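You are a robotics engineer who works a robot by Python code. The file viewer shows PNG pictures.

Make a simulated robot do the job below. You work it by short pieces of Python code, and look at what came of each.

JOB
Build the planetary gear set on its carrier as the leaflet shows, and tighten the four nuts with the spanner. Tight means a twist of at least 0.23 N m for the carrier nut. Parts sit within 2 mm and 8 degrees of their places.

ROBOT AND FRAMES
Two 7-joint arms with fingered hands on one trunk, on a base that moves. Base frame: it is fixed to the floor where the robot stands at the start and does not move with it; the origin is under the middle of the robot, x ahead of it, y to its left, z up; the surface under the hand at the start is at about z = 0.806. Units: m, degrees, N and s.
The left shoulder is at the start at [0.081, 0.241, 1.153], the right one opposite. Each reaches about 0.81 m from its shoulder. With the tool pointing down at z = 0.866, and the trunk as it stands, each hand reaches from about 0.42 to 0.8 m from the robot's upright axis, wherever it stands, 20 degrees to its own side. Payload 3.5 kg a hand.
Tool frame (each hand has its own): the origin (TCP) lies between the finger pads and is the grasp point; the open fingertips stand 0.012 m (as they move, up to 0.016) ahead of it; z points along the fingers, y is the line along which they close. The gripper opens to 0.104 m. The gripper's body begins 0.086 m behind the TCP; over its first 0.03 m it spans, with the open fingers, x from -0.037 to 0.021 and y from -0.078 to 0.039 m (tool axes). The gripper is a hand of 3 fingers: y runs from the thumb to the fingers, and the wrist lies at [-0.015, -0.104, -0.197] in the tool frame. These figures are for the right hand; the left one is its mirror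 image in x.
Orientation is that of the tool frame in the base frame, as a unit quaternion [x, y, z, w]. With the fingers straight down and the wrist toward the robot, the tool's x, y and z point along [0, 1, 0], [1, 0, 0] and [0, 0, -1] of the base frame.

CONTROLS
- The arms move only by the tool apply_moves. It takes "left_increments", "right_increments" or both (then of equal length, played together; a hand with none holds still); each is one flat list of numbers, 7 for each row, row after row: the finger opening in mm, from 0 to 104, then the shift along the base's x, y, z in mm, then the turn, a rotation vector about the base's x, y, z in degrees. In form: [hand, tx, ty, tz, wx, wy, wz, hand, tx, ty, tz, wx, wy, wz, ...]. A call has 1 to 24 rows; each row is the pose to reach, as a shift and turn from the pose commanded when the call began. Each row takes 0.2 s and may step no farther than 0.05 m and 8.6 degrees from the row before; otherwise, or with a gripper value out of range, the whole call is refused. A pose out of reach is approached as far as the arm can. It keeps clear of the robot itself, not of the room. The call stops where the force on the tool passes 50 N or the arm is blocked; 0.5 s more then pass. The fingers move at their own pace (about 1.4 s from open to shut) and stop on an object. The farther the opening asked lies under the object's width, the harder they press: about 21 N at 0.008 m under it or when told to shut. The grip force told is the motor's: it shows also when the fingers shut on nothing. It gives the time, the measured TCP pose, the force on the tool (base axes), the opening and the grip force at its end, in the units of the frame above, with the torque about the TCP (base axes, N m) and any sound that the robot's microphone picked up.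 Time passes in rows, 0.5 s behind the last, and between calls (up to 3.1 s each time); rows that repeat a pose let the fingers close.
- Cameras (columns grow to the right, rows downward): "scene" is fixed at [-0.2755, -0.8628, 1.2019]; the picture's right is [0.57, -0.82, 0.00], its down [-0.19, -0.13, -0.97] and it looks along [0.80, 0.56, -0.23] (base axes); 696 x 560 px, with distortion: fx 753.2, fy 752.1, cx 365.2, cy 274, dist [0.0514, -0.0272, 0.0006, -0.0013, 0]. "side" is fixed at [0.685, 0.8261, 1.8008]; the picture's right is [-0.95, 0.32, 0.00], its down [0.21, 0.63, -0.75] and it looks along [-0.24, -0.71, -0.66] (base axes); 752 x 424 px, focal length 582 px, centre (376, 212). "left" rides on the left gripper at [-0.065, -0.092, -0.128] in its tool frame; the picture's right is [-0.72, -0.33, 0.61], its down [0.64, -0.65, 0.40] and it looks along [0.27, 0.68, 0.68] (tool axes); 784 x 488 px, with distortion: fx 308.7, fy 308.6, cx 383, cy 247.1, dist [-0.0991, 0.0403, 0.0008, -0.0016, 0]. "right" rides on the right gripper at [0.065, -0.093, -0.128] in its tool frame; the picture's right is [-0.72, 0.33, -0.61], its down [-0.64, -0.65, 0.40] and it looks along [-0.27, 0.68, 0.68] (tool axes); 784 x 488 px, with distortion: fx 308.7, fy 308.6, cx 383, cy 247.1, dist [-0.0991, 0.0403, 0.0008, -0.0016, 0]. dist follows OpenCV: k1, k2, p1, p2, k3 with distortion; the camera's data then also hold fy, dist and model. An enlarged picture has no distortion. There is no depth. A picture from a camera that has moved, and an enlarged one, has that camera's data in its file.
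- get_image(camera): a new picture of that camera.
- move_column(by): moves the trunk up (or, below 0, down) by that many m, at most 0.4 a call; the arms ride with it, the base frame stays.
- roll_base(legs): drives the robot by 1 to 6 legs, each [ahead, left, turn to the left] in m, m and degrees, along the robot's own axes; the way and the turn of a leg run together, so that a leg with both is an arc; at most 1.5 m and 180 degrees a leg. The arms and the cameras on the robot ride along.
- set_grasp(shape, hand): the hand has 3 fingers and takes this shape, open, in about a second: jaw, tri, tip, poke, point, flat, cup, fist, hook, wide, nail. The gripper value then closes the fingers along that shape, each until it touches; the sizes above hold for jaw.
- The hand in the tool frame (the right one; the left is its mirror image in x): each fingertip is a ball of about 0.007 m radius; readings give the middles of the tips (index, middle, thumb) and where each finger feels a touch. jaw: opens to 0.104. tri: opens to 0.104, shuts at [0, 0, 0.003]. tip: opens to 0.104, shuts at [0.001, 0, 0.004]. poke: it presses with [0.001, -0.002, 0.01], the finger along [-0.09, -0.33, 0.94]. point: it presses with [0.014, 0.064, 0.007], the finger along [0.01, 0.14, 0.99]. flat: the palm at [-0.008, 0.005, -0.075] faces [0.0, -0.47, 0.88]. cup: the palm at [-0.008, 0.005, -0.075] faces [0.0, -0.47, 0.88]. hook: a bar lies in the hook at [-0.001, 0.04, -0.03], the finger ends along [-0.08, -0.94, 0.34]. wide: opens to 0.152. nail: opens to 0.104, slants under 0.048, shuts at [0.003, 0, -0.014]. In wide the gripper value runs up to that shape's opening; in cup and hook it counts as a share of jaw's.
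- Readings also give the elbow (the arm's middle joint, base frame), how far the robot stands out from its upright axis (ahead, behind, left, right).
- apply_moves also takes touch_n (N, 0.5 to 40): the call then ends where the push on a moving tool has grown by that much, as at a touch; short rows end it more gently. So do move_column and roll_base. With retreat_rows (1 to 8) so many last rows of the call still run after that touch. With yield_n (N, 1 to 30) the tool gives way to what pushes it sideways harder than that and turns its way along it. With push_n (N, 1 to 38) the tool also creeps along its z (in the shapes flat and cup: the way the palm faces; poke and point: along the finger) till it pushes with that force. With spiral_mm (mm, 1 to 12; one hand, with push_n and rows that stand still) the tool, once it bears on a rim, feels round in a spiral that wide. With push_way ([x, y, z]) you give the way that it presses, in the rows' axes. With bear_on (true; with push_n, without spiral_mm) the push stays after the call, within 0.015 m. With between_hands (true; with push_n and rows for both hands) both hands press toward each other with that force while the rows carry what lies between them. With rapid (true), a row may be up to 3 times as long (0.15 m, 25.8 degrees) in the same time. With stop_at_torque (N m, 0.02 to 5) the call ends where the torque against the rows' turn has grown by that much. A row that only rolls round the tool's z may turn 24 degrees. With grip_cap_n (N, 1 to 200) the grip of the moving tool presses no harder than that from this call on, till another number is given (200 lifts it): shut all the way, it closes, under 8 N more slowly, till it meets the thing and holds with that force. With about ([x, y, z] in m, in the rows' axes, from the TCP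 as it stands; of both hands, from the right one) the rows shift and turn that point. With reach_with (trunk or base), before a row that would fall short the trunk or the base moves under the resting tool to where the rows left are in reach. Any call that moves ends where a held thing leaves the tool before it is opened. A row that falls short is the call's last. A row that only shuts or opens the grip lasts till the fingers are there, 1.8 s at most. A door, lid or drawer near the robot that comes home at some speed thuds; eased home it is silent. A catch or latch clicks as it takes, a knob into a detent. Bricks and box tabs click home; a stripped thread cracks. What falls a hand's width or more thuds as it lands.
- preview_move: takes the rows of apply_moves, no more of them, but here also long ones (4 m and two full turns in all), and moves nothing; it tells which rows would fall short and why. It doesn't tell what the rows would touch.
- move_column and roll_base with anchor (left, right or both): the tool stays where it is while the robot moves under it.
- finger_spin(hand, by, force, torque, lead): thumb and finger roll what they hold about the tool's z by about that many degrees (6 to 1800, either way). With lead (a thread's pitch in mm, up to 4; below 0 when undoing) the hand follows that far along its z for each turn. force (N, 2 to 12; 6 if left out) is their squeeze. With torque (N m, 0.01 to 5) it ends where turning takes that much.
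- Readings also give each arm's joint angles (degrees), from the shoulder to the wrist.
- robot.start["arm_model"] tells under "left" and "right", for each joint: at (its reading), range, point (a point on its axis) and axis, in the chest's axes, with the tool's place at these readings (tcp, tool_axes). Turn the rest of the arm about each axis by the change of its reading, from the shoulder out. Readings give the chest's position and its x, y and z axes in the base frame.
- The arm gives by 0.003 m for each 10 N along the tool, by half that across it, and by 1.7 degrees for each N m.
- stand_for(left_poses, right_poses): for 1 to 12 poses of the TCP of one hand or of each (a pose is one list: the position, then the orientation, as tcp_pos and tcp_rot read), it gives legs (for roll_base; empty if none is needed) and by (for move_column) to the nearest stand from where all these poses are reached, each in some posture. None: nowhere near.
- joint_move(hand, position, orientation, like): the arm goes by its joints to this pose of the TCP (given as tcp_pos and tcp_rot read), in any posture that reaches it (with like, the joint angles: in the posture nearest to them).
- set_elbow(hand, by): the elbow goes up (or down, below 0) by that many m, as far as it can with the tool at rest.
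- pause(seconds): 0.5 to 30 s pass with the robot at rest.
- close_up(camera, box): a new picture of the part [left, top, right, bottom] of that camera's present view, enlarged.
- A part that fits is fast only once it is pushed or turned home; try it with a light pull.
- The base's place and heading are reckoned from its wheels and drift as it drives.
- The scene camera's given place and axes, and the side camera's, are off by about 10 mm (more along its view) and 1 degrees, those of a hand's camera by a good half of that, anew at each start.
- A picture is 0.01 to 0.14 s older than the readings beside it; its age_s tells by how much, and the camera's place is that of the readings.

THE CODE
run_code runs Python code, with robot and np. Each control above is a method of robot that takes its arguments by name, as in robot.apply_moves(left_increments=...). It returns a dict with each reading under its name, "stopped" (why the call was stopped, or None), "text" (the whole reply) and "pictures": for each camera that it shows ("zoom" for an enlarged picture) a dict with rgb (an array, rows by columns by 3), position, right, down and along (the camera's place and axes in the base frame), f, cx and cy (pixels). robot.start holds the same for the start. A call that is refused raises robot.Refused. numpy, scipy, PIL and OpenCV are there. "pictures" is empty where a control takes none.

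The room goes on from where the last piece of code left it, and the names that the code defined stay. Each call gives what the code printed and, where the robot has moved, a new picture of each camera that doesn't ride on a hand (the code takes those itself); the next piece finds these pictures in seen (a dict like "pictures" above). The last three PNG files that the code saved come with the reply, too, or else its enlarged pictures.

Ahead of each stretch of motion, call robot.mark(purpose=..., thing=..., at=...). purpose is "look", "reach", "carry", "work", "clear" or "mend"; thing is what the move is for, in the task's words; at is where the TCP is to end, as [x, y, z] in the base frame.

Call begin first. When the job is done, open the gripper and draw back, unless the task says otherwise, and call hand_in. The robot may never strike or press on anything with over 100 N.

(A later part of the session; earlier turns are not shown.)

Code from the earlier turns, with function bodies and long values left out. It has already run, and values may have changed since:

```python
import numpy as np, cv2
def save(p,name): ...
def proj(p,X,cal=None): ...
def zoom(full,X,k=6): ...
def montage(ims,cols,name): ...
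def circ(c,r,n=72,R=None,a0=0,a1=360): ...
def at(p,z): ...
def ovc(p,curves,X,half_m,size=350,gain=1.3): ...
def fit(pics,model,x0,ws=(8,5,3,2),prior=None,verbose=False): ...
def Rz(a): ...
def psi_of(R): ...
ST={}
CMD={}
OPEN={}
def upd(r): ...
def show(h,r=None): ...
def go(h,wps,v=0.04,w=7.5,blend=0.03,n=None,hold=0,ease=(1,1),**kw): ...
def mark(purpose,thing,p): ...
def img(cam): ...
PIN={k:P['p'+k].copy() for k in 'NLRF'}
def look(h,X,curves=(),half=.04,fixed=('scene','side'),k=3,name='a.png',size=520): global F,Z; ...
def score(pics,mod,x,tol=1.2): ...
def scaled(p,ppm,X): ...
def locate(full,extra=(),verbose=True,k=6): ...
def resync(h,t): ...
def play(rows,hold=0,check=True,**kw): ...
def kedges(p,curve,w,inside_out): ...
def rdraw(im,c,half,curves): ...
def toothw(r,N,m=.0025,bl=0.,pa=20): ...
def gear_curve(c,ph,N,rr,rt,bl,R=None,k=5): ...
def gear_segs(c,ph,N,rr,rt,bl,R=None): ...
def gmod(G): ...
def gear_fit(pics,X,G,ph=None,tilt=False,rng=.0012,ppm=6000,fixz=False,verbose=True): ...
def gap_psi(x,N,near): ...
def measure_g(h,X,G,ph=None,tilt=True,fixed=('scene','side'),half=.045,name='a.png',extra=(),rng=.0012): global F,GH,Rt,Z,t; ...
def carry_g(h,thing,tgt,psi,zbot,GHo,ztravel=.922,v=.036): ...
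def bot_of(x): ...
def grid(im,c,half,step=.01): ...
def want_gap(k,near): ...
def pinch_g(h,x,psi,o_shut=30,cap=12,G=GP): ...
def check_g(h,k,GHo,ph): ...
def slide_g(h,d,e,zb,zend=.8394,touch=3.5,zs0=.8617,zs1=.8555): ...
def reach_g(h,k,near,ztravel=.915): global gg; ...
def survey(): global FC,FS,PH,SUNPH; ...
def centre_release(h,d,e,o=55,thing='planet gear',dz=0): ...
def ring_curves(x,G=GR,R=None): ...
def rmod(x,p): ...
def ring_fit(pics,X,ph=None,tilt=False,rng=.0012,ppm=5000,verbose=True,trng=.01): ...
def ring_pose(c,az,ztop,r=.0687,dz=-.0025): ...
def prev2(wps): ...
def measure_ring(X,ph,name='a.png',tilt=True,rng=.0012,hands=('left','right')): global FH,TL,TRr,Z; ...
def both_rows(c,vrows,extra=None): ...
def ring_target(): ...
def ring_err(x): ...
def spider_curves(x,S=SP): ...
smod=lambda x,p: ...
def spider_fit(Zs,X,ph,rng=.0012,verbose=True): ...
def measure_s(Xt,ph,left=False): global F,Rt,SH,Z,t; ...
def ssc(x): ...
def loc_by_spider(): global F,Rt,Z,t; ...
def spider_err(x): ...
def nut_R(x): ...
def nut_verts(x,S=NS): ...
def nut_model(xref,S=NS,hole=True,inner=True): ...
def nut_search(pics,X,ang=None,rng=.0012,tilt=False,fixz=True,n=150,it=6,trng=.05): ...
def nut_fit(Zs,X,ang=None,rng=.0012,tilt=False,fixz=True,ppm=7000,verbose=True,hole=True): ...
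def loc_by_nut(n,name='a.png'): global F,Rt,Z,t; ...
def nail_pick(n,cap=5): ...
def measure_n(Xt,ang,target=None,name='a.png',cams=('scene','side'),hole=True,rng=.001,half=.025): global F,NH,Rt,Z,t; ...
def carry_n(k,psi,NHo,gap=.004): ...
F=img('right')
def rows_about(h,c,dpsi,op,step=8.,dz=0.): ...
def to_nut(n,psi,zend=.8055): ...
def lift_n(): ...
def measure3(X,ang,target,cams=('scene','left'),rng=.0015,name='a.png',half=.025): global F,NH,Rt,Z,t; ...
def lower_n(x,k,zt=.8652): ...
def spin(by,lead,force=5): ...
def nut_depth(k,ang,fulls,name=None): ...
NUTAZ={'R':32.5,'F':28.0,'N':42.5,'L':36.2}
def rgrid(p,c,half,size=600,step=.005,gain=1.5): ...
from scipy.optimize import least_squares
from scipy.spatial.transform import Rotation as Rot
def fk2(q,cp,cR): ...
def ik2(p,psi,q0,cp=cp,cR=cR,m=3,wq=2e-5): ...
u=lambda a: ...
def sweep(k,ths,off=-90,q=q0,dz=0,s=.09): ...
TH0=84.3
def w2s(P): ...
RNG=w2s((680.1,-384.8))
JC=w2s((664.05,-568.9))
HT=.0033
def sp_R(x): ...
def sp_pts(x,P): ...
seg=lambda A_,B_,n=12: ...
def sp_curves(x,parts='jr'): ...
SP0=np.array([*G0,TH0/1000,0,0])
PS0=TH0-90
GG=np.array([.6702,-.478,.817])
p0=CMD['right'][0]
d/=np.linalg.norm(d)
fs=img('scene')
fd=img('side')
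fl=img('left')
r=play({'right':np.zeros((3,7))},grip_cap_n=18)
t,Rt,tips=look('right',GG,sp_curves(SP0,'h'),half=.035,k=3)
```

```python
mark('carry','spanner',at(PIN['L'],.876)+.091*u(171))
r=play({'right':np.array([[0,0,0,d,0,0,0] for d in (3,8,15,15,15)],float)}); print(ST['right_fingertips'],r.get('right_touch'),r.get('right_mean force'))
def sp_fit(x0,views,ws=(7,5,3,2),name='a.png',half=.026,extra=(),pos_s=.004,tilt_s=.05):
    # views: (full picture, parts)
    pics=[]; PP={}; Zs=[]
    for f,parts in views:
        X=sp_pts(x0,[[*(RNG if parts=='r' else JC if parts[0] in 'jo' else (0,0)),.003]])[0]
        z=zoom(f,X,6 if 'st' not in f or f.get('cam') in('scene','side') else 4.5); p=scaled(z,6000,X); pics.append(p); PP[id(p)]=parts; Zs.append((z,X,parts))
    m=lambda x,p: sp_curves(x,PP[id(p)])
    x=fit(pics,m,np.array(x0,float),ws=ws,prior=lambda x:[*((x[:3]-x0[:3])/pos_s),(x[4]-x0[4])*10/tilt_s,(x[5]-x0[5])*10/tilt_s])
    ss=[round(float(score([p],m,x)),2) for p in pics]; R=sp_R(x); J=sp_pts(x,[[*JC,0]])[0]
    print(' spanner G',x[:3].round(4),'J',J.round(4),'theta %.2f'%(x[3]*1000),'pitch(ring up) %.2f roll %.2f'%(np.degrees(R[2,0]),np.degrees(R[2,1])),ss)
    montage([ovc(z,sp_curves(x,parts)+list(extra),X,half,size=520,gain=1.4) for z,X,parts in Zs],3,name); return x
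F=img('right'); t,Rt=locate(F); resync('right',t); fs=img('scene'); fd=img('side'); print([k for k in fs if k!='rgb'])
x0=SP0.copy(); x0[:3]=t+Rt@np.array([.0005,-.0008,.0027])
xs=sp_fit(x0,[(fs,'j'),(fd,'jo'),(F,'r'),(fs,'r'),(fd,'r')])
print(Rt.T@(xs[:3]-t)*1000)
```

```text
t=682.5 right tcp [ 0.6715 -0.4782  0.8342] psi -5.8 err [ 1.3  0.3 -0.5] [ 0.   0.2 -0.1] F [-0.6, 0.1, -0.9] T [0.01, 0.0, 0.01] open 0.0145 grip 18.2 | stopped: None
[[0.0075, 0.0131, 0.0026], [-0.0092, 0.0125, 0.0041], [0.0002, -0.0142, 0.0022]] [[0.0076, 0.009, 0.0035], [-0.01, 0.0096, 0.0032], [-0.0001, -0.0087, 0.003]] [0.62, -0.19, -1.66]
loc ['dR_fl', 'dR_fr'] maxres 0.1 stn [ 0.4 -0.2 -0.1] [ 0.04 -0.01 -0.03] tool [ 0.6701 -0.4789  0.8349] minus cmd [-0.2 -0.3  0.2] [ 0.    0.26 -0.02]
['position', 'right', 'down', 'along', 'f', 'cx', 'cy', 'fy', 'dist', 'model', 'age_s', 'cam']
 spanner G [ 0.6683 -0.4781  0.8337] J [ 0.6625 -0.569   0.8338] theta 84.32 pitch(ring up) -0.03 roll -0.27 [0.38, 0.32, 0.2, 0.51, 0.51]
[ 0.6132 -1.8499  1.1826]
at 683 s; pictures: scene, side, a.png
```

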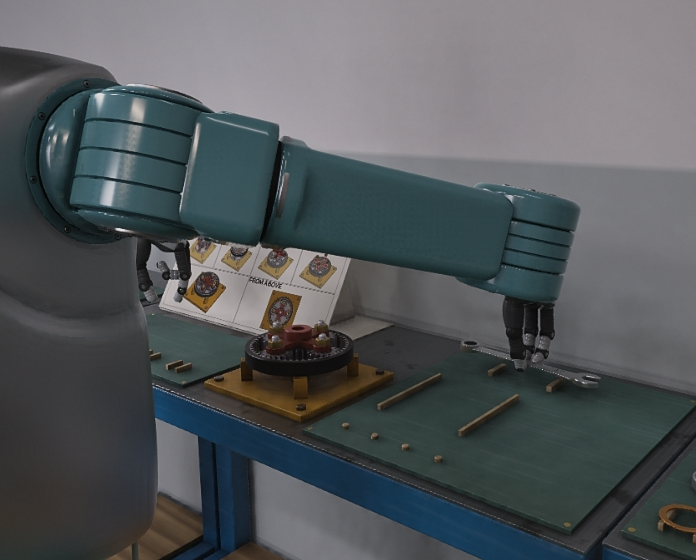

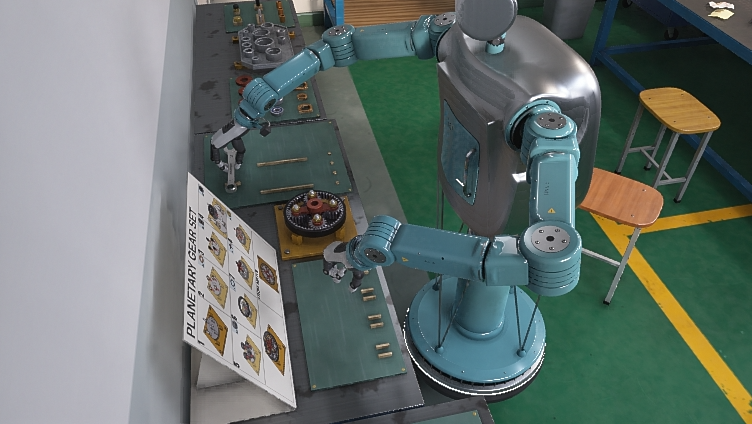

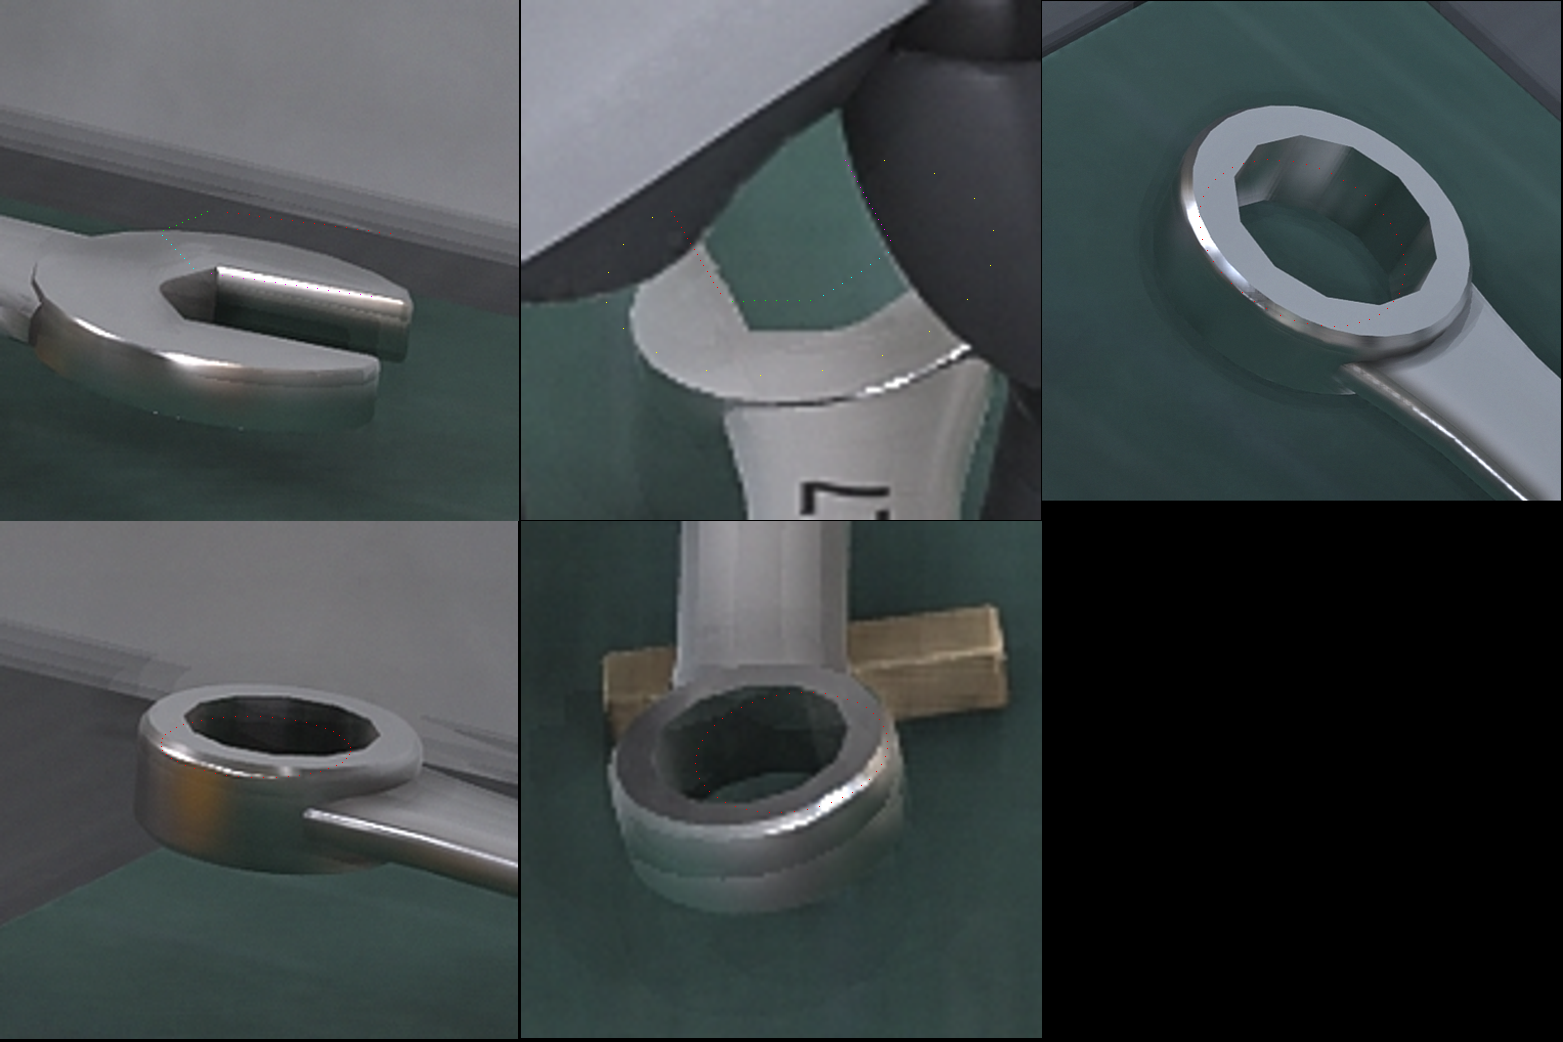

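```python
def shift_search(p,curves,rng_px,sig=1.5,top=1):
    g=cv2.GaussianBlur(p['rgb'].astype(np.float32),(0,0),sig); gx=cv2.Sobel(g,cv2.CV_32F,1,0,ksize=3)/8; gy=cv2.Sobel(g,cv2.CV_32F,0,1,ksize=3)/8
    P=[];Nn=[]
    for c in curves:
        uv=proj(p,c); T=np.gradient(uv,axis=0); T/=np.linalg.norm(T,axis=1)[:,None]+1e-9; P.append(uv); Nn.append(np.c_[-T[:,1],T[:,0]])
    P=np.vstack(P); Nn=np.vstack(Nn); r=int(rng_px); S=np.zeros((2*r+1,2*r+1),np.float32); H,W=g.shape[:2]
    pad=r+2; gx=np.pad(gx,((pad,pad),(pad,pad),(0,0))); gy=np.pad(gy,((pad,pad),(pad,pad),(0,0)))
    for (a,b),(nx,ny) in zip(P,Nn):
        a=int(round(a));b=int(round(b))
        if not(0<=a<W and 0<=b<H): continue
        sl=(slice(b+pad-r,b+pad+r+1),slice(a+pad-r,a+pad+r+1)); dn=np.linalg.norm(gx[sl]*nx+gy[sl]*ny,axis=2); dt=np.linalg.norm(-gx[sl]*ny+gy[sl]*nx,axis=2)
        S+=np.clip(dn-1.5*dt,0,None)/(dn+3)
    S/=len(P); i,j=np.unravel_index(S.argmax(),S.shape); return np.array([j-r,i-r],float),float(S.max())
def sp_fit(x0,views,rng=.007,name='a.png',half=.026,extra=(),roll_s=.05,ax_prior=None,verbose=True):
    x0=np.array(x0,float); pics=[]; PP={}; Zs=[]; obs=[]; ppm=6000
    for f,parts in views:
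        L_=np.r_[RNG,.0056] if parts=='r' else np.r_[JC,HT]; X=sp_pts(x0,[L_])[0]
        z=zoom(f,X,6 if f.get('cam') in('scene','side','left') else 4.5); p=scaled(z,ppm,X); pics.append(p); PP[id(p)]=parts; Zs.append((z,X,parts))
        d,s=shift_search(p,sp_curves(x0,parts),rng*ppm); obs.append((p,L_,proj(p,X[None])[0]+d,s))
        if verbose: print('  ',f.get('cam'),parts,(d/ppm*1000).round(1),round(s,2),end=';')
    def res(x): return np.r_[np.concatenate([(proj(p,sp_pts(x,[L_]))[0]-uv)/(ppm*.0003) for p,L_,uv,s in obs]),(x[:3]-x0[:3])/.002,(x[3]-x0[3])*1000/3,(x[4:]-x0[4:])*10/.05]
    x1=least_squares(res,x0,x_scale=.001,loss='soft_l1').x
    m=lambda x,p: sp_curves(x,PP[id(p)]); ex=u(x0[3]*1000)
    x=fit(pics,m,x1,ws=(4,3,2),prior=lambda x:[*((x[:3]-x1[:3])/.002),((x[4:]-x0[4:])@ex[:2])*10/roll_s,(x[4]-x1[4])*10/.05,(x[5]-x1[5])*10/.05])
    ss=[round(float(score([p],m,x)),2) for p in pics]; R=sp_R(x); J=sp_pts(x,[[*JC,0]])[0]
    print('\n spanner G',x[:3].round(4),'J',J.round(4),'theta %.2f'%(x[3]*1000),'pitch(ring up) %.2f roll %.2f'%(np.degrees(R[2,0]),np.degrees(R[2,1])),ss)
    montage([ovc(z,sp_curves(x,parts)+list(extra),X,half,size=520,gain=1.4) for z,X,parts in Zs],3,name); return x
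xs=sp_fit(x0,[(fs,'j'),(fd,'jo'),(F,'r'),(fs,'r'),(fd,'r')])
xs=sp_fit(xs,[(fs,'jo'),(fd,'jo'),(F,'r'),(fs,'r'),(fd,'r')],rng=.001)
print(Rt.T@(xs[:3]-t)*1000, psi_of(Rt))
```

```text
scene j [-0.7  3.3] 0.72;   side jo [1.2 0.8] 0.56;   right r [ 2.8 -2.7] 0.69;   scene r [ 1.3 -2.2] 0.71;   side r [-1.2 -0.7] 0.64;
 spanner G [ 0.6688 -0.4784  0.832 ] J [ 0.6601 -0.569   0.8288] theta 82.54 pitch(ring up) 1.91 roll 2.07 [0.81, 0.63, 0.86, 1.0, 0.96]
   scene jo [0.3 0. ] 0.68;   side jo [-0.3  0. ] 0.56;   right r [0. 0.] 0.73;   scene r [0. 0.] 0.81;   side r [0.  0.2] 0.62;
 spanner G [ 0.6688 -0.4784  0.832 ] J [ 0.6601 -0.569   0.8289] theta 82.55 pitch(ring up) 1.89 roll 2.23 [0.74, 0.62, 0.78, 1.0, 0.9]
[ 0.3175 -1.3331  2.9047] -5.722229546984817
at 683 s; pictures: a.png
```

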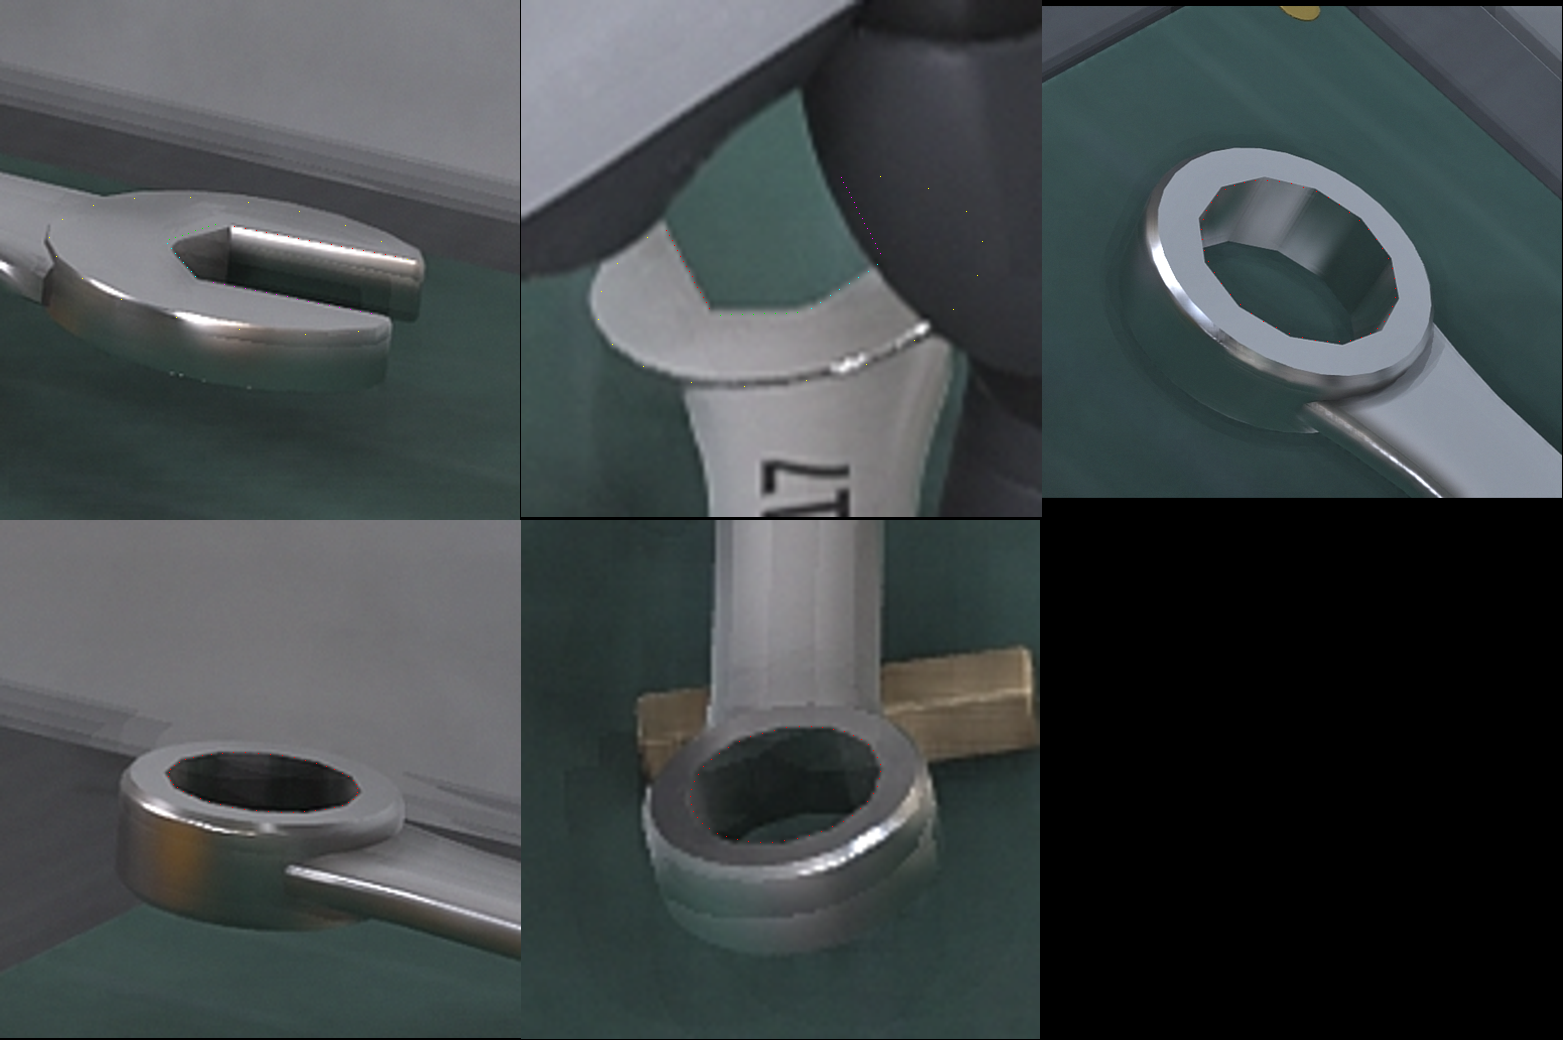

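```python
JAWAZ=195.8; JL=np.r_[JC,0]
def set_hold(xs):
    # spanner pose in the commanded tool frame
    global HS
    p,R=CMD['right']; HS=(R.T@(xs[:3]-p),R.T@sp_R(xs))
def tool_for(J,th,Rs=None):
    Rs=Rz(th) if Rs is None else Rs; G=np.array(J)-Rs@JL; R=Rs@HS[1].T; return G-R@HS[0],R
def sp_now():
    p,R=CMD['right']; Rs=R@HS[1]; G=p+R@HS[0]; th=np.degrees(np.arctan2(Rs[1,0],Rs[0,0])); rv=Rot.from_matrix(Rs@Rz(-th)).as_rotvec()
    return np.array([*G,th/1000,rv[0]/10,rv[1]/10])
def rows_of(poses,op=0):
    p0,R0=CMD['right']; return np.array([[op,*((p-p0)*1000),*np.degrees(Rot.from_matrix(R@R0.T).as_rotvec())] for p,R in poses])
def sp_path(wps,n,ths):
    # wps: tool positions (first = now); ths: (theta now, theta end); turning while the hand is up
    from scipy.ndimage import gaussian_filter1d as gf
    W=np.array(wps); d=np.r_[0,np.cumsum(np.linalg.norm(np.diff(W,axis=0)*[1,1,2.2],axis=1))]; s=np.linspace(0,d[-1],400)
    P=np.c_[[np.interp(s,d,W[:,i]) for i in range(3)]].T; k=max(1,.012/d[-1]*400); e=int(4*k)
    Pp=np.vstack([2*P[0]-P[e:0:-1],P,2*P[-1]-P[-2:-e-2:-1]]); P=gf(Pp,k,axis=0)[e:-e]
    tt=np.linspace(0,1,n+1)[1:]; a=.15; f=np.where(tt<a,tt**2/(2*a),np.where(tt>1-a,1-a-(1-tt)**2/(2*a),tt-a/2))/(1-a)
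    idx=np.clip(np.round(f*399).astype(int),0,399); w=np.clip((s[idx]-d[1]*.9)/(d[-2]+.1*(d[-1]-d[-2])-d[1]*.9),0,1)
    R0=CMD['right'][1]; Rl=Rz(ths[0])@HS[1].T; rv=Rot.from_matrix(Rl@R0.T).as_rotvec()
    return [(P[i],Rz((ths[1]-ths[0])*w_)@Rot.from_rotvec(rv*w_).as_matrix()@R0) for i,w_ in zip(idx,w)]
def steps(rows):
    rr=np.vstack([np.zeros(7),rows]); R=Rot.from_rotvec(np.radians(rr[:,4:])); return np.linalg.norm(np.diff(rr[:,1:4],axis=0),axis=1).max().round(1),np.degrees((R[1:]*R[:-1].inv()).magnitude()).max().round(1)
set_hold(xs); print(sp_now(),xs)
ZS=.8735
th=NUTAZ['L']+30-JAWAZ+300; Jh=at(PIN['L'],ZS+.001)-.024*u(th+JAWAZ); pe,Re=tool_for(Jh,th); p0=CMD['right'][0]; print(th,Jh,pe,psi_of(Re))
poses=sp_path([p0,at(p0,.908),at(pe,.908),pe],22,(xs[3]*1000,th)); rows=rows_of(poses); print(steps(rows)); print(rows.round(1))
print(robot.preview_move(right_increments=[float(v) for v in rows.ravel()])['text'])
```

```text
[ 0.6688 -0.4784  0.832   0.0825  0.0038  0.0034] [ 0.6688 -0.4784  0.832   0.0826  0.0038  0.0034]
170.26675578584604 [ 0.479  -0.1693  0.8745] [ 0.3891 -0.1559  0.8775] 82.04942484148157
(np.float64(36.2), np.float64(7.0))
[[   0.    -0.     0.     2.2    0.     0.     0. ]
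 [   0.    -0.     0.     9.7    0.     0.     0. ]
 [   0.    -0.     0.    21.7    0.     0.     0. ]
 [   0.    -0.     0.    37.4    0.     0.     0. ]
 [   0.    -0.     0.    53.1    0.     0.     0. ]
 [   0.    -1.2    1.4   68.7   -0.    -0.     1.6]
 [   0.   -17.5   20.2   73.1   -0.2   -0.2    8.3]
 [   0.   -40.2   46.2   73.1   -0.3   -0.4   15. ]
 [   0.   -63.9   73.5   73.1   -0.4   -0.6   22.1]
 [   0.   -86.6   99.5   73.1   -0.5   -0.8   28.8]
 [   0.  -110.3  126.8   73.1   -0.6   -1.1   35.8]
 [   0.  -133.   152.8   73.1   -0.6   -1.3   42.5]
 [   0.  -155.6  178.9   73.1   -0.7   -1.6   49.3]
 [   0.  -179.4  206.2   73.1   -0.7   -1.8   56.3]
 [   0.  -202.   232.2   73.1   -0.6   -2.1   63. ]
 [   0.  -224.7  258.3   73.1   -0.6   -2.4   69.7]
 [   0.  -248.4  285.6   73.1   -0.5   -2.7   76.8]
 [   0.  -270.7  311.1   72.8   -0.3   -3.    83.5]
 [   0.  -280.8  322.7   64.1   -0.2   -3.2   87.7]
 [   0.  -281.   322.9   52.2   -0.2   -3.2   87.7]
 [   0.  -281.   322.9   44.8   -0.2   -3.2   87.7]
 [   0.  -281.   322.9   42.5   -0.2   -3.2   87.7]]
every row is in reach
right fingertips at the last pose, as now bent (base frame): [[0.383, -0.142, 0.875], [0.4, -0.144, 0.874], [0.387, -0.17, 0.875]]
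at 683 s; pictures: scene, side
```

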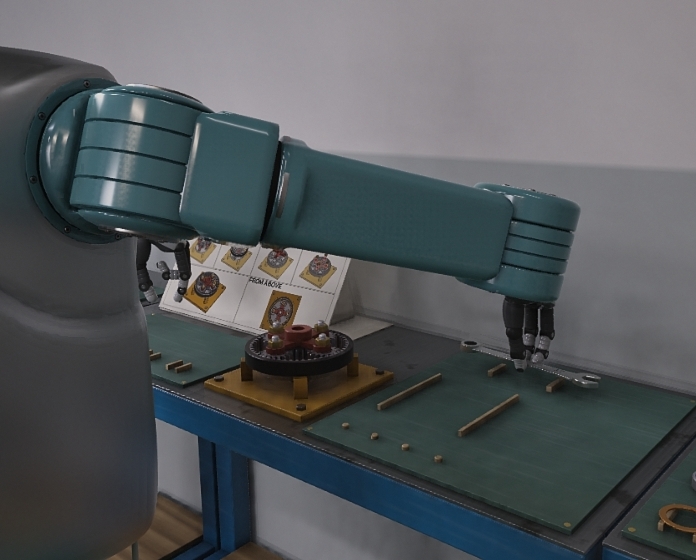

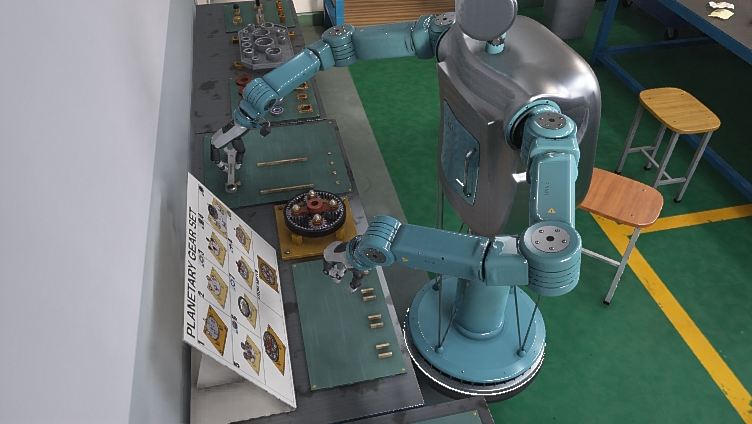

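```python
r=play({'right':rows}); print(ST['right_fingertips'],r.get('right_touch'),ST['right_joint angles'])
def rel(xs,k,flat=None):
    J=sp_pts(xs,[JL])[0]; aj=xs[3]*1000+JAWAZ; d=at(PIN[k],ZS)-J; flat=NUTAZ[k] if flat is None else flat
    print(' nut ahead %.2f left %.2f up %.2f mm; jaw minus nut %.2f deg'%(d@u(aj)*1000,d@u(aj+90)*1000,d[2]*1000,(aj-flat)%60-30))
def views_now(spec):
    global F,t,Rt,fs,fd,fl
    P={}
    F=img('right'); t,Rt=locate(F); P['right']=F
    for c in set(c for c,_ in spec)-{'right'}:
        P[c]=img(c)
        if c=='left': locate(P[c],verbose=False)
    fs,fd,fl=P.get('scene'),P.get('side'),P.get('left')
    return [(P[c],p) for c,p in spec]
V=views_now([('side','jo'),('left','jo'),('scene','j'),('right','r'),('side','r'),('scene','r')]); resync('right',t)
xs=sp_fit(sp_now(),V); rel(xs,'L')
```

```text
t=687.2 right tcp [ 0.3898 -0.1573  0.8767] psi 81.9 err [ 0.7 -1.4 -0.8] [-0.3  0.1 -0.2] F [-0.1, -0.2, -1.7] T [0.04, 0.0, 0.02] open 0.0145 grip 17.8 | stopped: None
[[0.0075, 0.0131, 0.0026], [-0.0092, 0.0125, 0.0041], [0.0002, -0.0142, 0.0022]] [[0.0077, 0.01, 0.0027], [-0.0085, 0.009, 0.0028], [0.0, -0.0089, 0.0031]] [83.4, 28.4, -88.1, 118.0, 66.5, -53.3, 9.4]
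loc ['dL_nr', 'N', 'L'] maxres 0.5 stn [-1.5  1.3 -0.7] [ 0.22  0.18 -0.05] tool [ 0.3889 -0.1569  0.8771] minus cmd [-0.2 -1.  -0.3] [-0.1   0.29 -0.27]
   side jo [-0.2  0.7] 0.64;   left jo [0.8 2.7] 0.62;   scene j [-0.2  0.3] 0.73;   right r [ 0.7 -0.7] 0.37;   side r [ 0. -1.] 0.86;   scene r [ 0.3 -1.7] 0.3;
 spanner G [ 0.3886 -0.158   0.8743] J [ 0.479  -0.1694  0.8721] theta 170.73 pitch(ring up) 1.39 roll -0.49 [0.31, 0.71, 0.27, 0.67, 1.0, 0.47]
 nut ahead 24.02 left -0.10 up 1.42 mm; jaw minus nut 0.47 deg
at 687 s; pictures: scene, side, a.png
```

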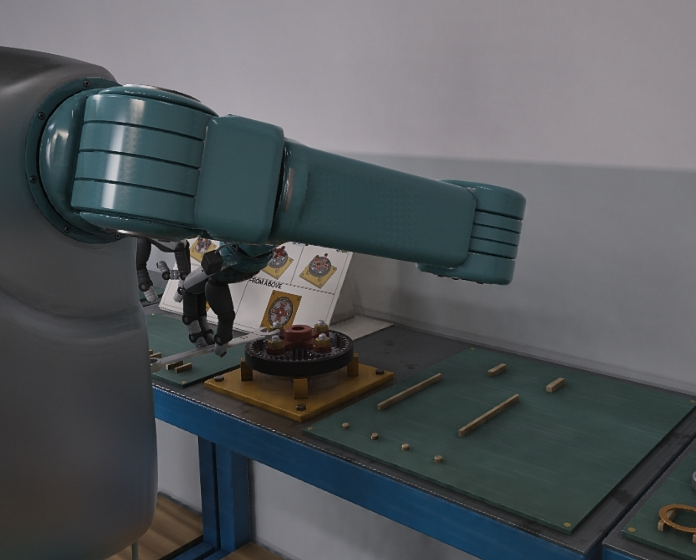

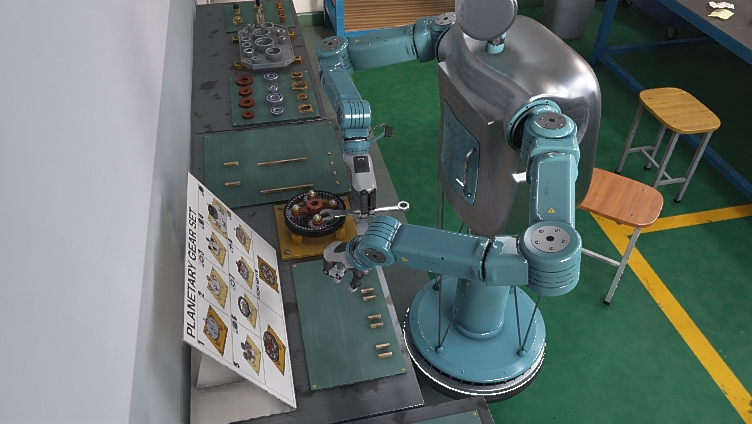

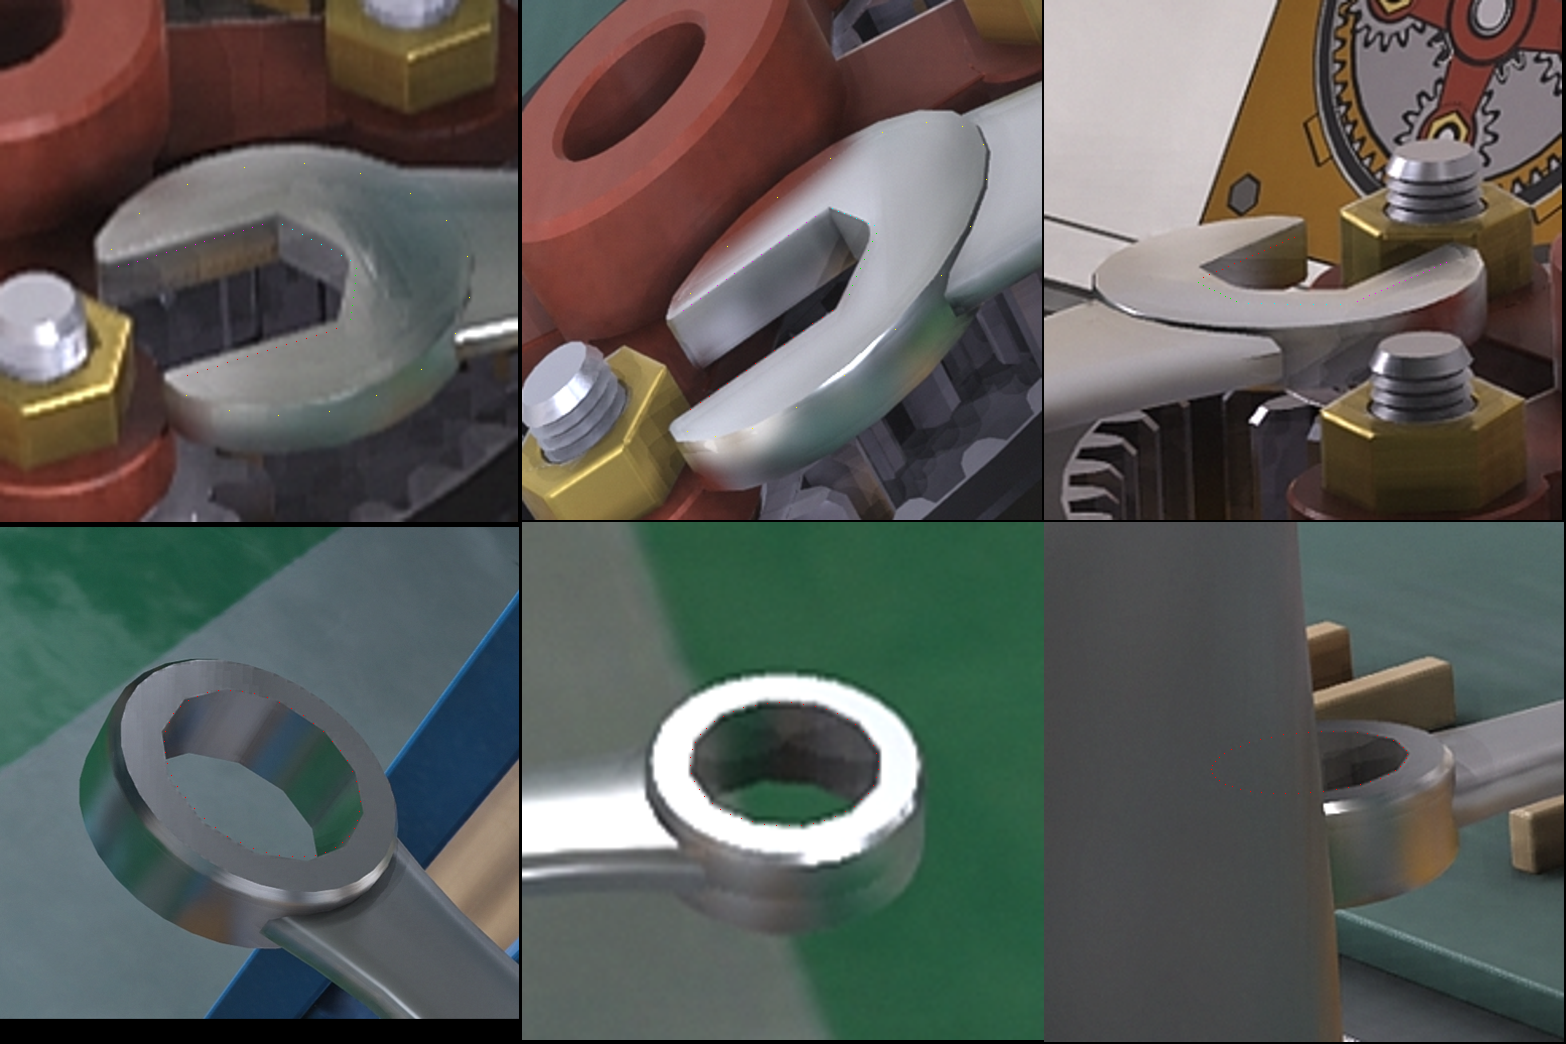

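```python
def jaw_fit(x0,k,fulls,ring=None,rng=.003,name='a.png',flat=None,tie=True,parts='j',half=.03):
    x0=np.array(x0,float); ppm=6000; flat=NUTAZ[k] if flat is None else flat; nx=np.array([*PIN[k][:2],.8721,flat/1000,0,0]); pics=[]; PP={}; obs=[]; Zs=[]
    L_=np.r_[JC,HT]; X=(sp_pts(x0,[L_])[0]+at(PIN[k],.876))/2
    for f in fulls:
        z=zoom(f,X,6); p=scaled(z,ppm,X)
        if tie:
            cv=[circ(PIN[k],.004,40)]+(nut_model(nx,hole=False)(nx,p) if tie==1 else []); d,s=shift_search(p,cv,.0015*ppm); print('  tie',f['cam'],(d/ppm*1000).round(2),round(s,2),end=';')
            if s>.4: p['cx']+=d[0]; p['cy']+=d[1]
        d,s=shift_search(p,sp_curves(x0,parts),rng*ppm); print(' jaw',(d/ppm*1000).round(1),round(s,2)); obs.append((p,L_,proj(p,sp_pts(x0,[L_]))[0]+d)); pics.append(p); PP[id(p)]=parts; Zs.append((p,X))
    for f in (ring or []):
        Lr=np.r_[RNG,.0056]; Xr=sp_pts(x0,[Lr])[0]; p=scaled(zoom(f,Xr,4.5 if f['cam']=='right' else 6),ppm,Xr); d,s=shift_search(p,sp_curves(x0,'r'),rng*ppm); print('  ring',f['cam'],(d/ppm*1000).round(1),round(s,2))
        obs.append((p,Lr,proj(p,Xr[None])[0]+d)); pics.append(p); PP[id(p)]='r'; Zs.append((p,Xr))
    def res(x): return np.r_[np.concatenate([(proj(p,sp_pts(x,[L]))[0]-uv)/(ppm*(.0003 if L is L_ else .0006)) for p,L,uv in obs]),(x[:3]-x0[:3])/.002,(x[3]-x0[3])*1000/3,(x[4:]-x0[4:])*10/.05]
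    x1=least_squares(res,x0,x_scale=.001,loss='soft_l1').x; m=lambda x,p: sp_curves(x,PP[id(p)]); ex=u(x0[3]*1000)
    nj=len(fulls); Gr=sp_pts(x1,[np.r_[RNG,0]])[0]
    x=fit(pics[:nj],m,x1,ws=(3,2),prior=lambda x:[*((sp_pts(x,[np.r_[RNG,0]])[0]-Gr)/.001),((x[4:]-x0[4:])@ex[:2])*10/.02])
    ss=[round(float(score([p],m,x)),2) for p in pics]; R=sp_R(x); J=sp_pts(x,[JL])[0]
    print(' spanner G',x[:3].round(4),'J',J.round(4),'theta %.2f'%(x[3]*1000),'pitch(ring up) %.2f roll %.2f'%(np.degrees(R[2,0]),np.degrees(R[2,1])),ss)
    montage([ovc(p,m(x,p)+([circ(PIN[k],.004,40)]+nut_model(nx,hole=False)(nx,p) if PP[id(p)]!='r' else []),X_,half,size=620,gain=1.4) for p,X_ in Zs[:3]],3,name); rel(x,k,flat); return x
xs=jaw_fit(sp_now(),'L',[fd,fl,fs],ring=[F,fd])
```

```text
tie side [ 0.   -0.17] 0.52; jaw [-0.2  0.8] 0.73
  tie left [0.17 0.  ] 0.55; jaw [0.5 2.8] 0.71
  tie scene [-0.17 -0.17] 0.33; jaw [-0.2  0.3] 0.73
  ring right [ 0.8 -0.7] 0.38
  ring side [ 0. -1.] 0.86
 spanner G [ 0.389  -0.1578  0.8759] J [ 0.4793 -0.1694  0.8723] theta 170.66 pitch(ring up) 2.30 roll -0.25 [0.85, 0.9, 0.23, 0.22, 0.22]
 nut ahead 23.69 left -0.07 up 1.22 mm; jaw minus nut 0.40 deg
at 687 s; pictures: a.png
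```

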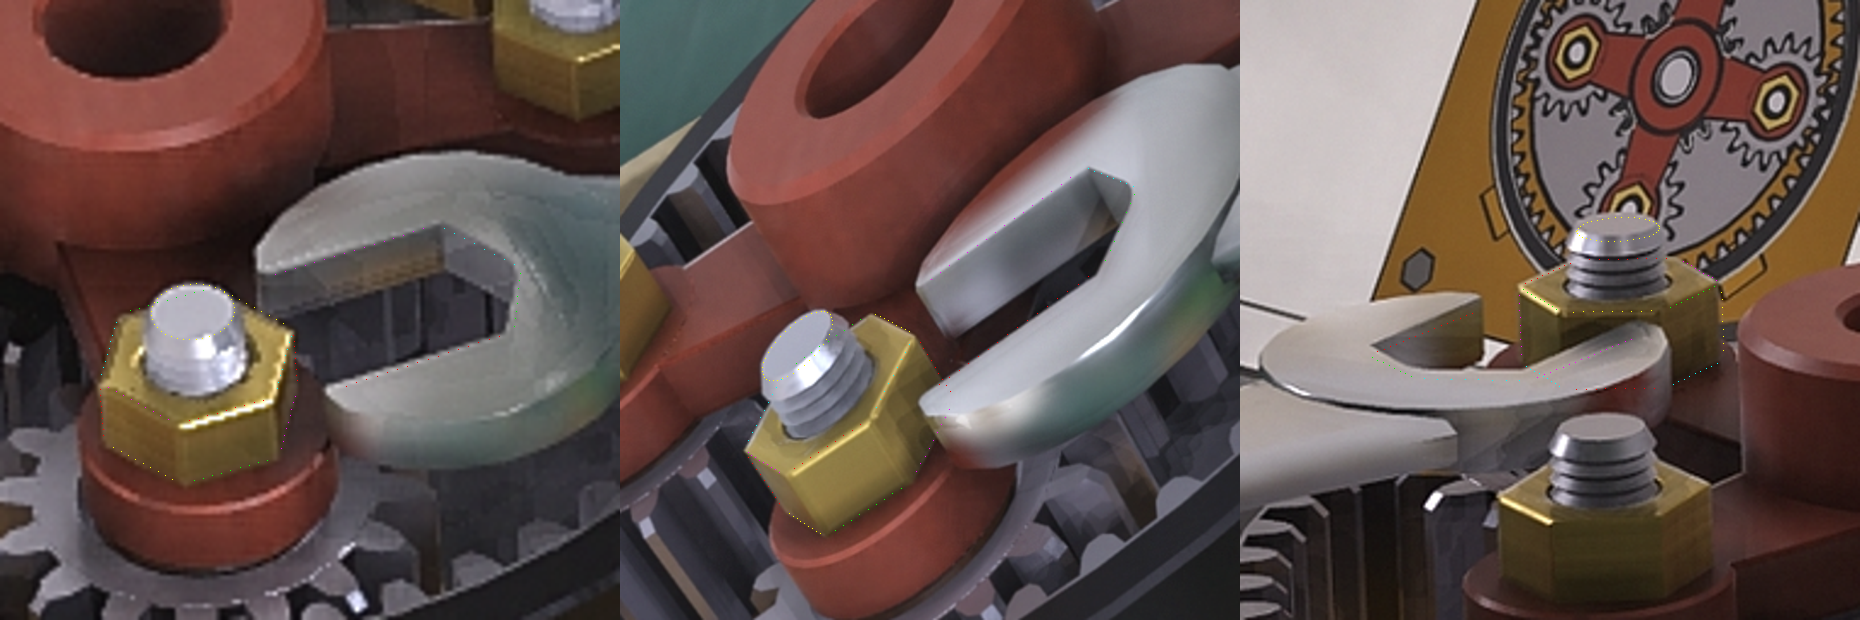

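```python
fs=img('scene'); fd=img('side'); fl=img('left'); locate(fl); print(fs['age_s'],fd['age_s'],fl['age_s'])
x1=jaw_fit(sp_now(),'L',[fd,fs],ring=[F,fd],rng=.002)
X=(sp_pts(x1,[JL])[0]+at(PIN['L'],.876))/2; z=zoom(fl,X,6)
montage([ovc(z,sp_curves(x1,'jo')+[circ(PIN['L'],.004)],X,.032,size=900,gain=1.3)],1,'b.png')
```

```text
loc ['dL_nr', 'dL_fr', 'L', 'F'] maxres 1.1 stn [-0.8 -1.  -1.3] [0.07 0.07 0.07] tool [0.4985 0.0604 0.8904] minus cmd [ 0.  -0.1 -0. ] [0.18 0.21 0.32]
0.108 0.104 0.025
  tie side [ 0.   -0.17] 0.52; jaw [-0.2  0.8] 0.74
  tie scene [-0.17 -0.17] 0.33; jaw [-0.2  0.3] 0.73
  ring right [ 0.7 -0.7] 0.38
  ring side [ 0. -1.] 0.86
 spanner G [ 0.3895 -0.1578  0.875 ] J [ 0.4799 -0.1688  0.8732] theta 171.03 pitch(ring up) 1.09 roll 0.38 [0.98, 1.0, 0.29, 0.51]
 nut ahead 23.05 left -0.73 up 0.29 mm; jaw minus nut 0.76 deg
at 687 s; pictures: a.png, b.png
```

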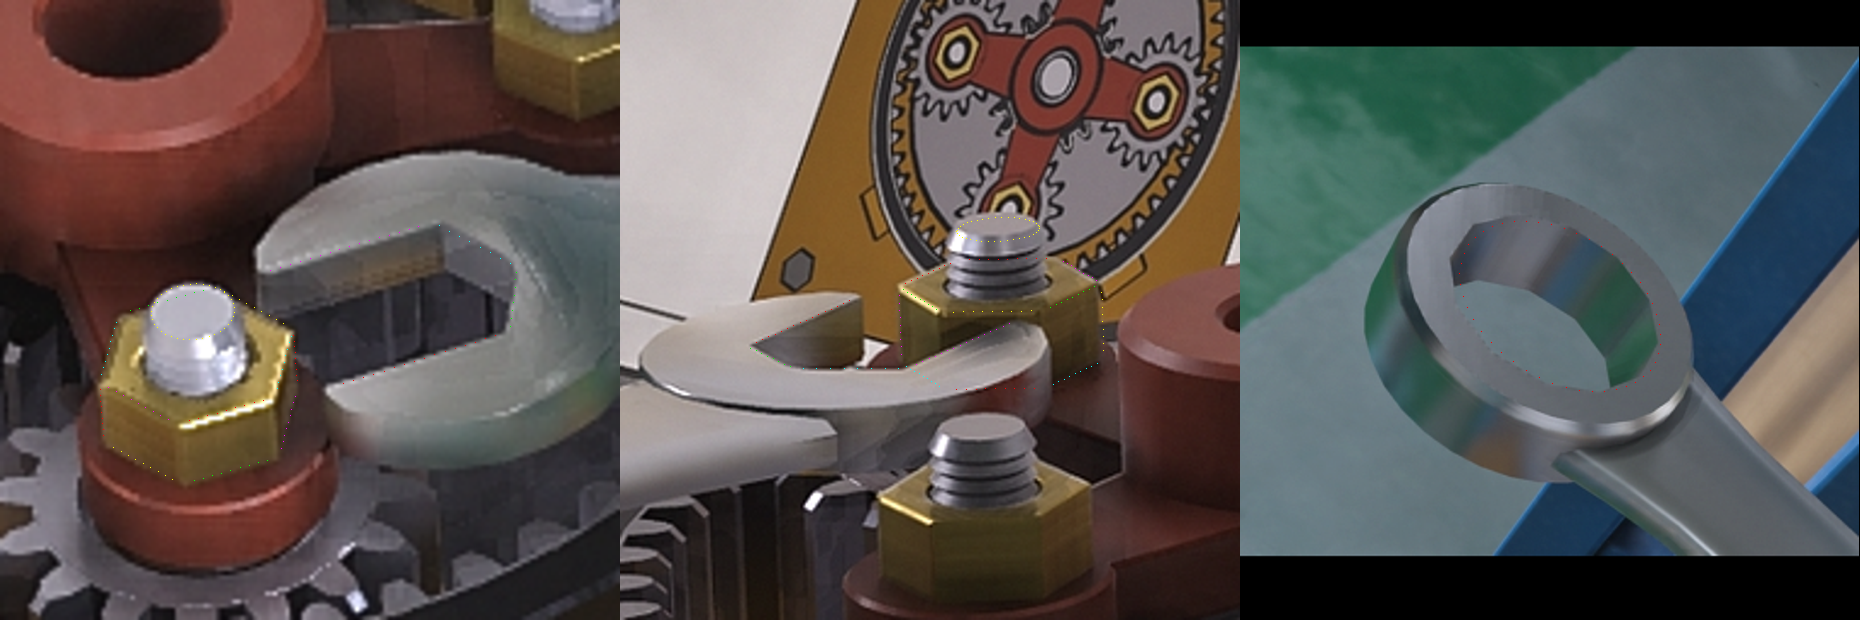

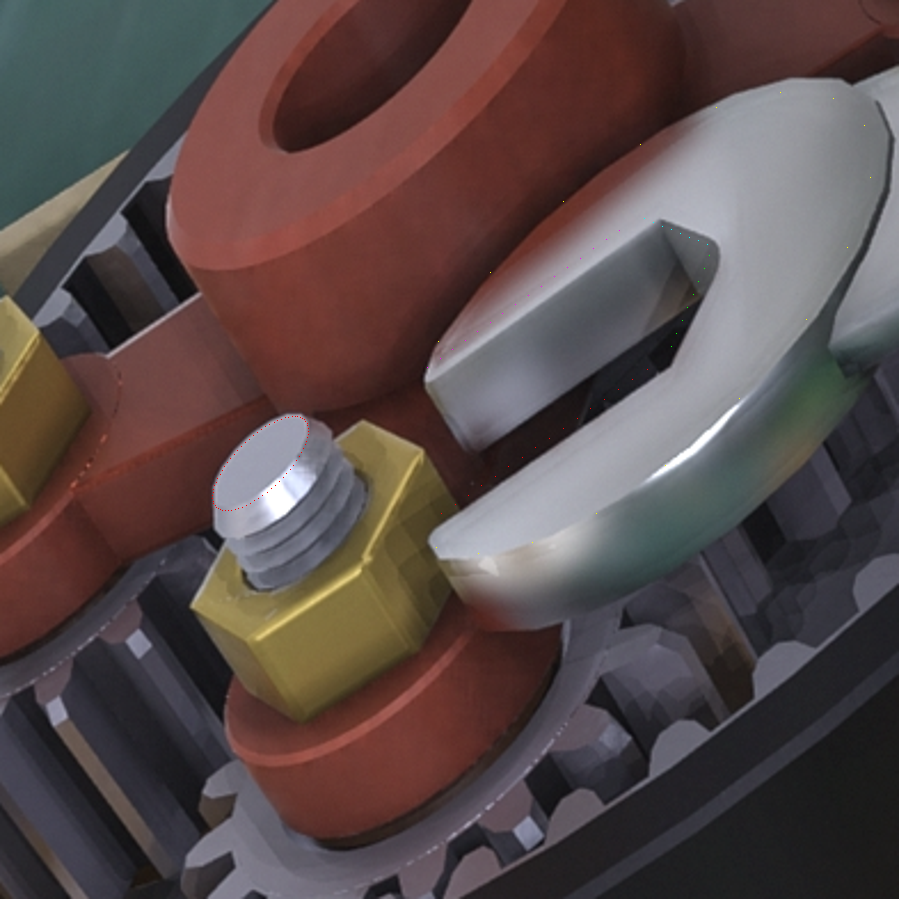

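```python
r=robot.pause(seconds=1.5); upd(r); print({k:r[k] for k in r if 'right' in k and ('force' in k or 'torque' in k)})
V=views_now([('side','j'),('left','j'),('scene','j')])
xs=jaw_fit(x1,'L',[fd,fl,fs],ring=[F,fd],rng=.003)
```

```text
{'right_wrist_force': [-0.1, -1.1, -0.9], 'right_mean force': [0.05, -0.07, -1.49], 'right_ft_torque': [-0.01, -0.03, 0.02], 'right_finger_force': 18.0}
loc ['dL_nr', 'N', 'L'] maxres 0.4 stn [-1.4  1.2 -0.7] [ 0.22  0.17 -0.04] tool [ 0.389  -0.157   0.8772] minus cmd [ 0.1 -0.1  0.1] [-0.11  0.28 -0.28]
  tie side [0. 0.] 0.53; jaw [0.2 0.7] 0.71
  tie left [0.17 0.  ] 0.53; jaw [1.  1.7] 0.71
  tie scene [-0.17 -0.17] 0.34; jaw [-0.5  1. ] 0.75
  ring right [-1.5  0. ] 0.32
  ring side [ 0.2 -0.5] 0.86
 spanner G [ 0.3893 -0.1582  0.8744] J [ 0.4798 -0.1681  0.8717] theta 171.69 pitch(ring up) 1.75 roll -0.74 [0.83, 0.9, 0.96, 0.12, 0.69]
 nut ahead 23.04 left -1.69 up 1.79 mm; jaw minus nut 1.42 deg
at 689 s; pictures: scene, side, a.png
```

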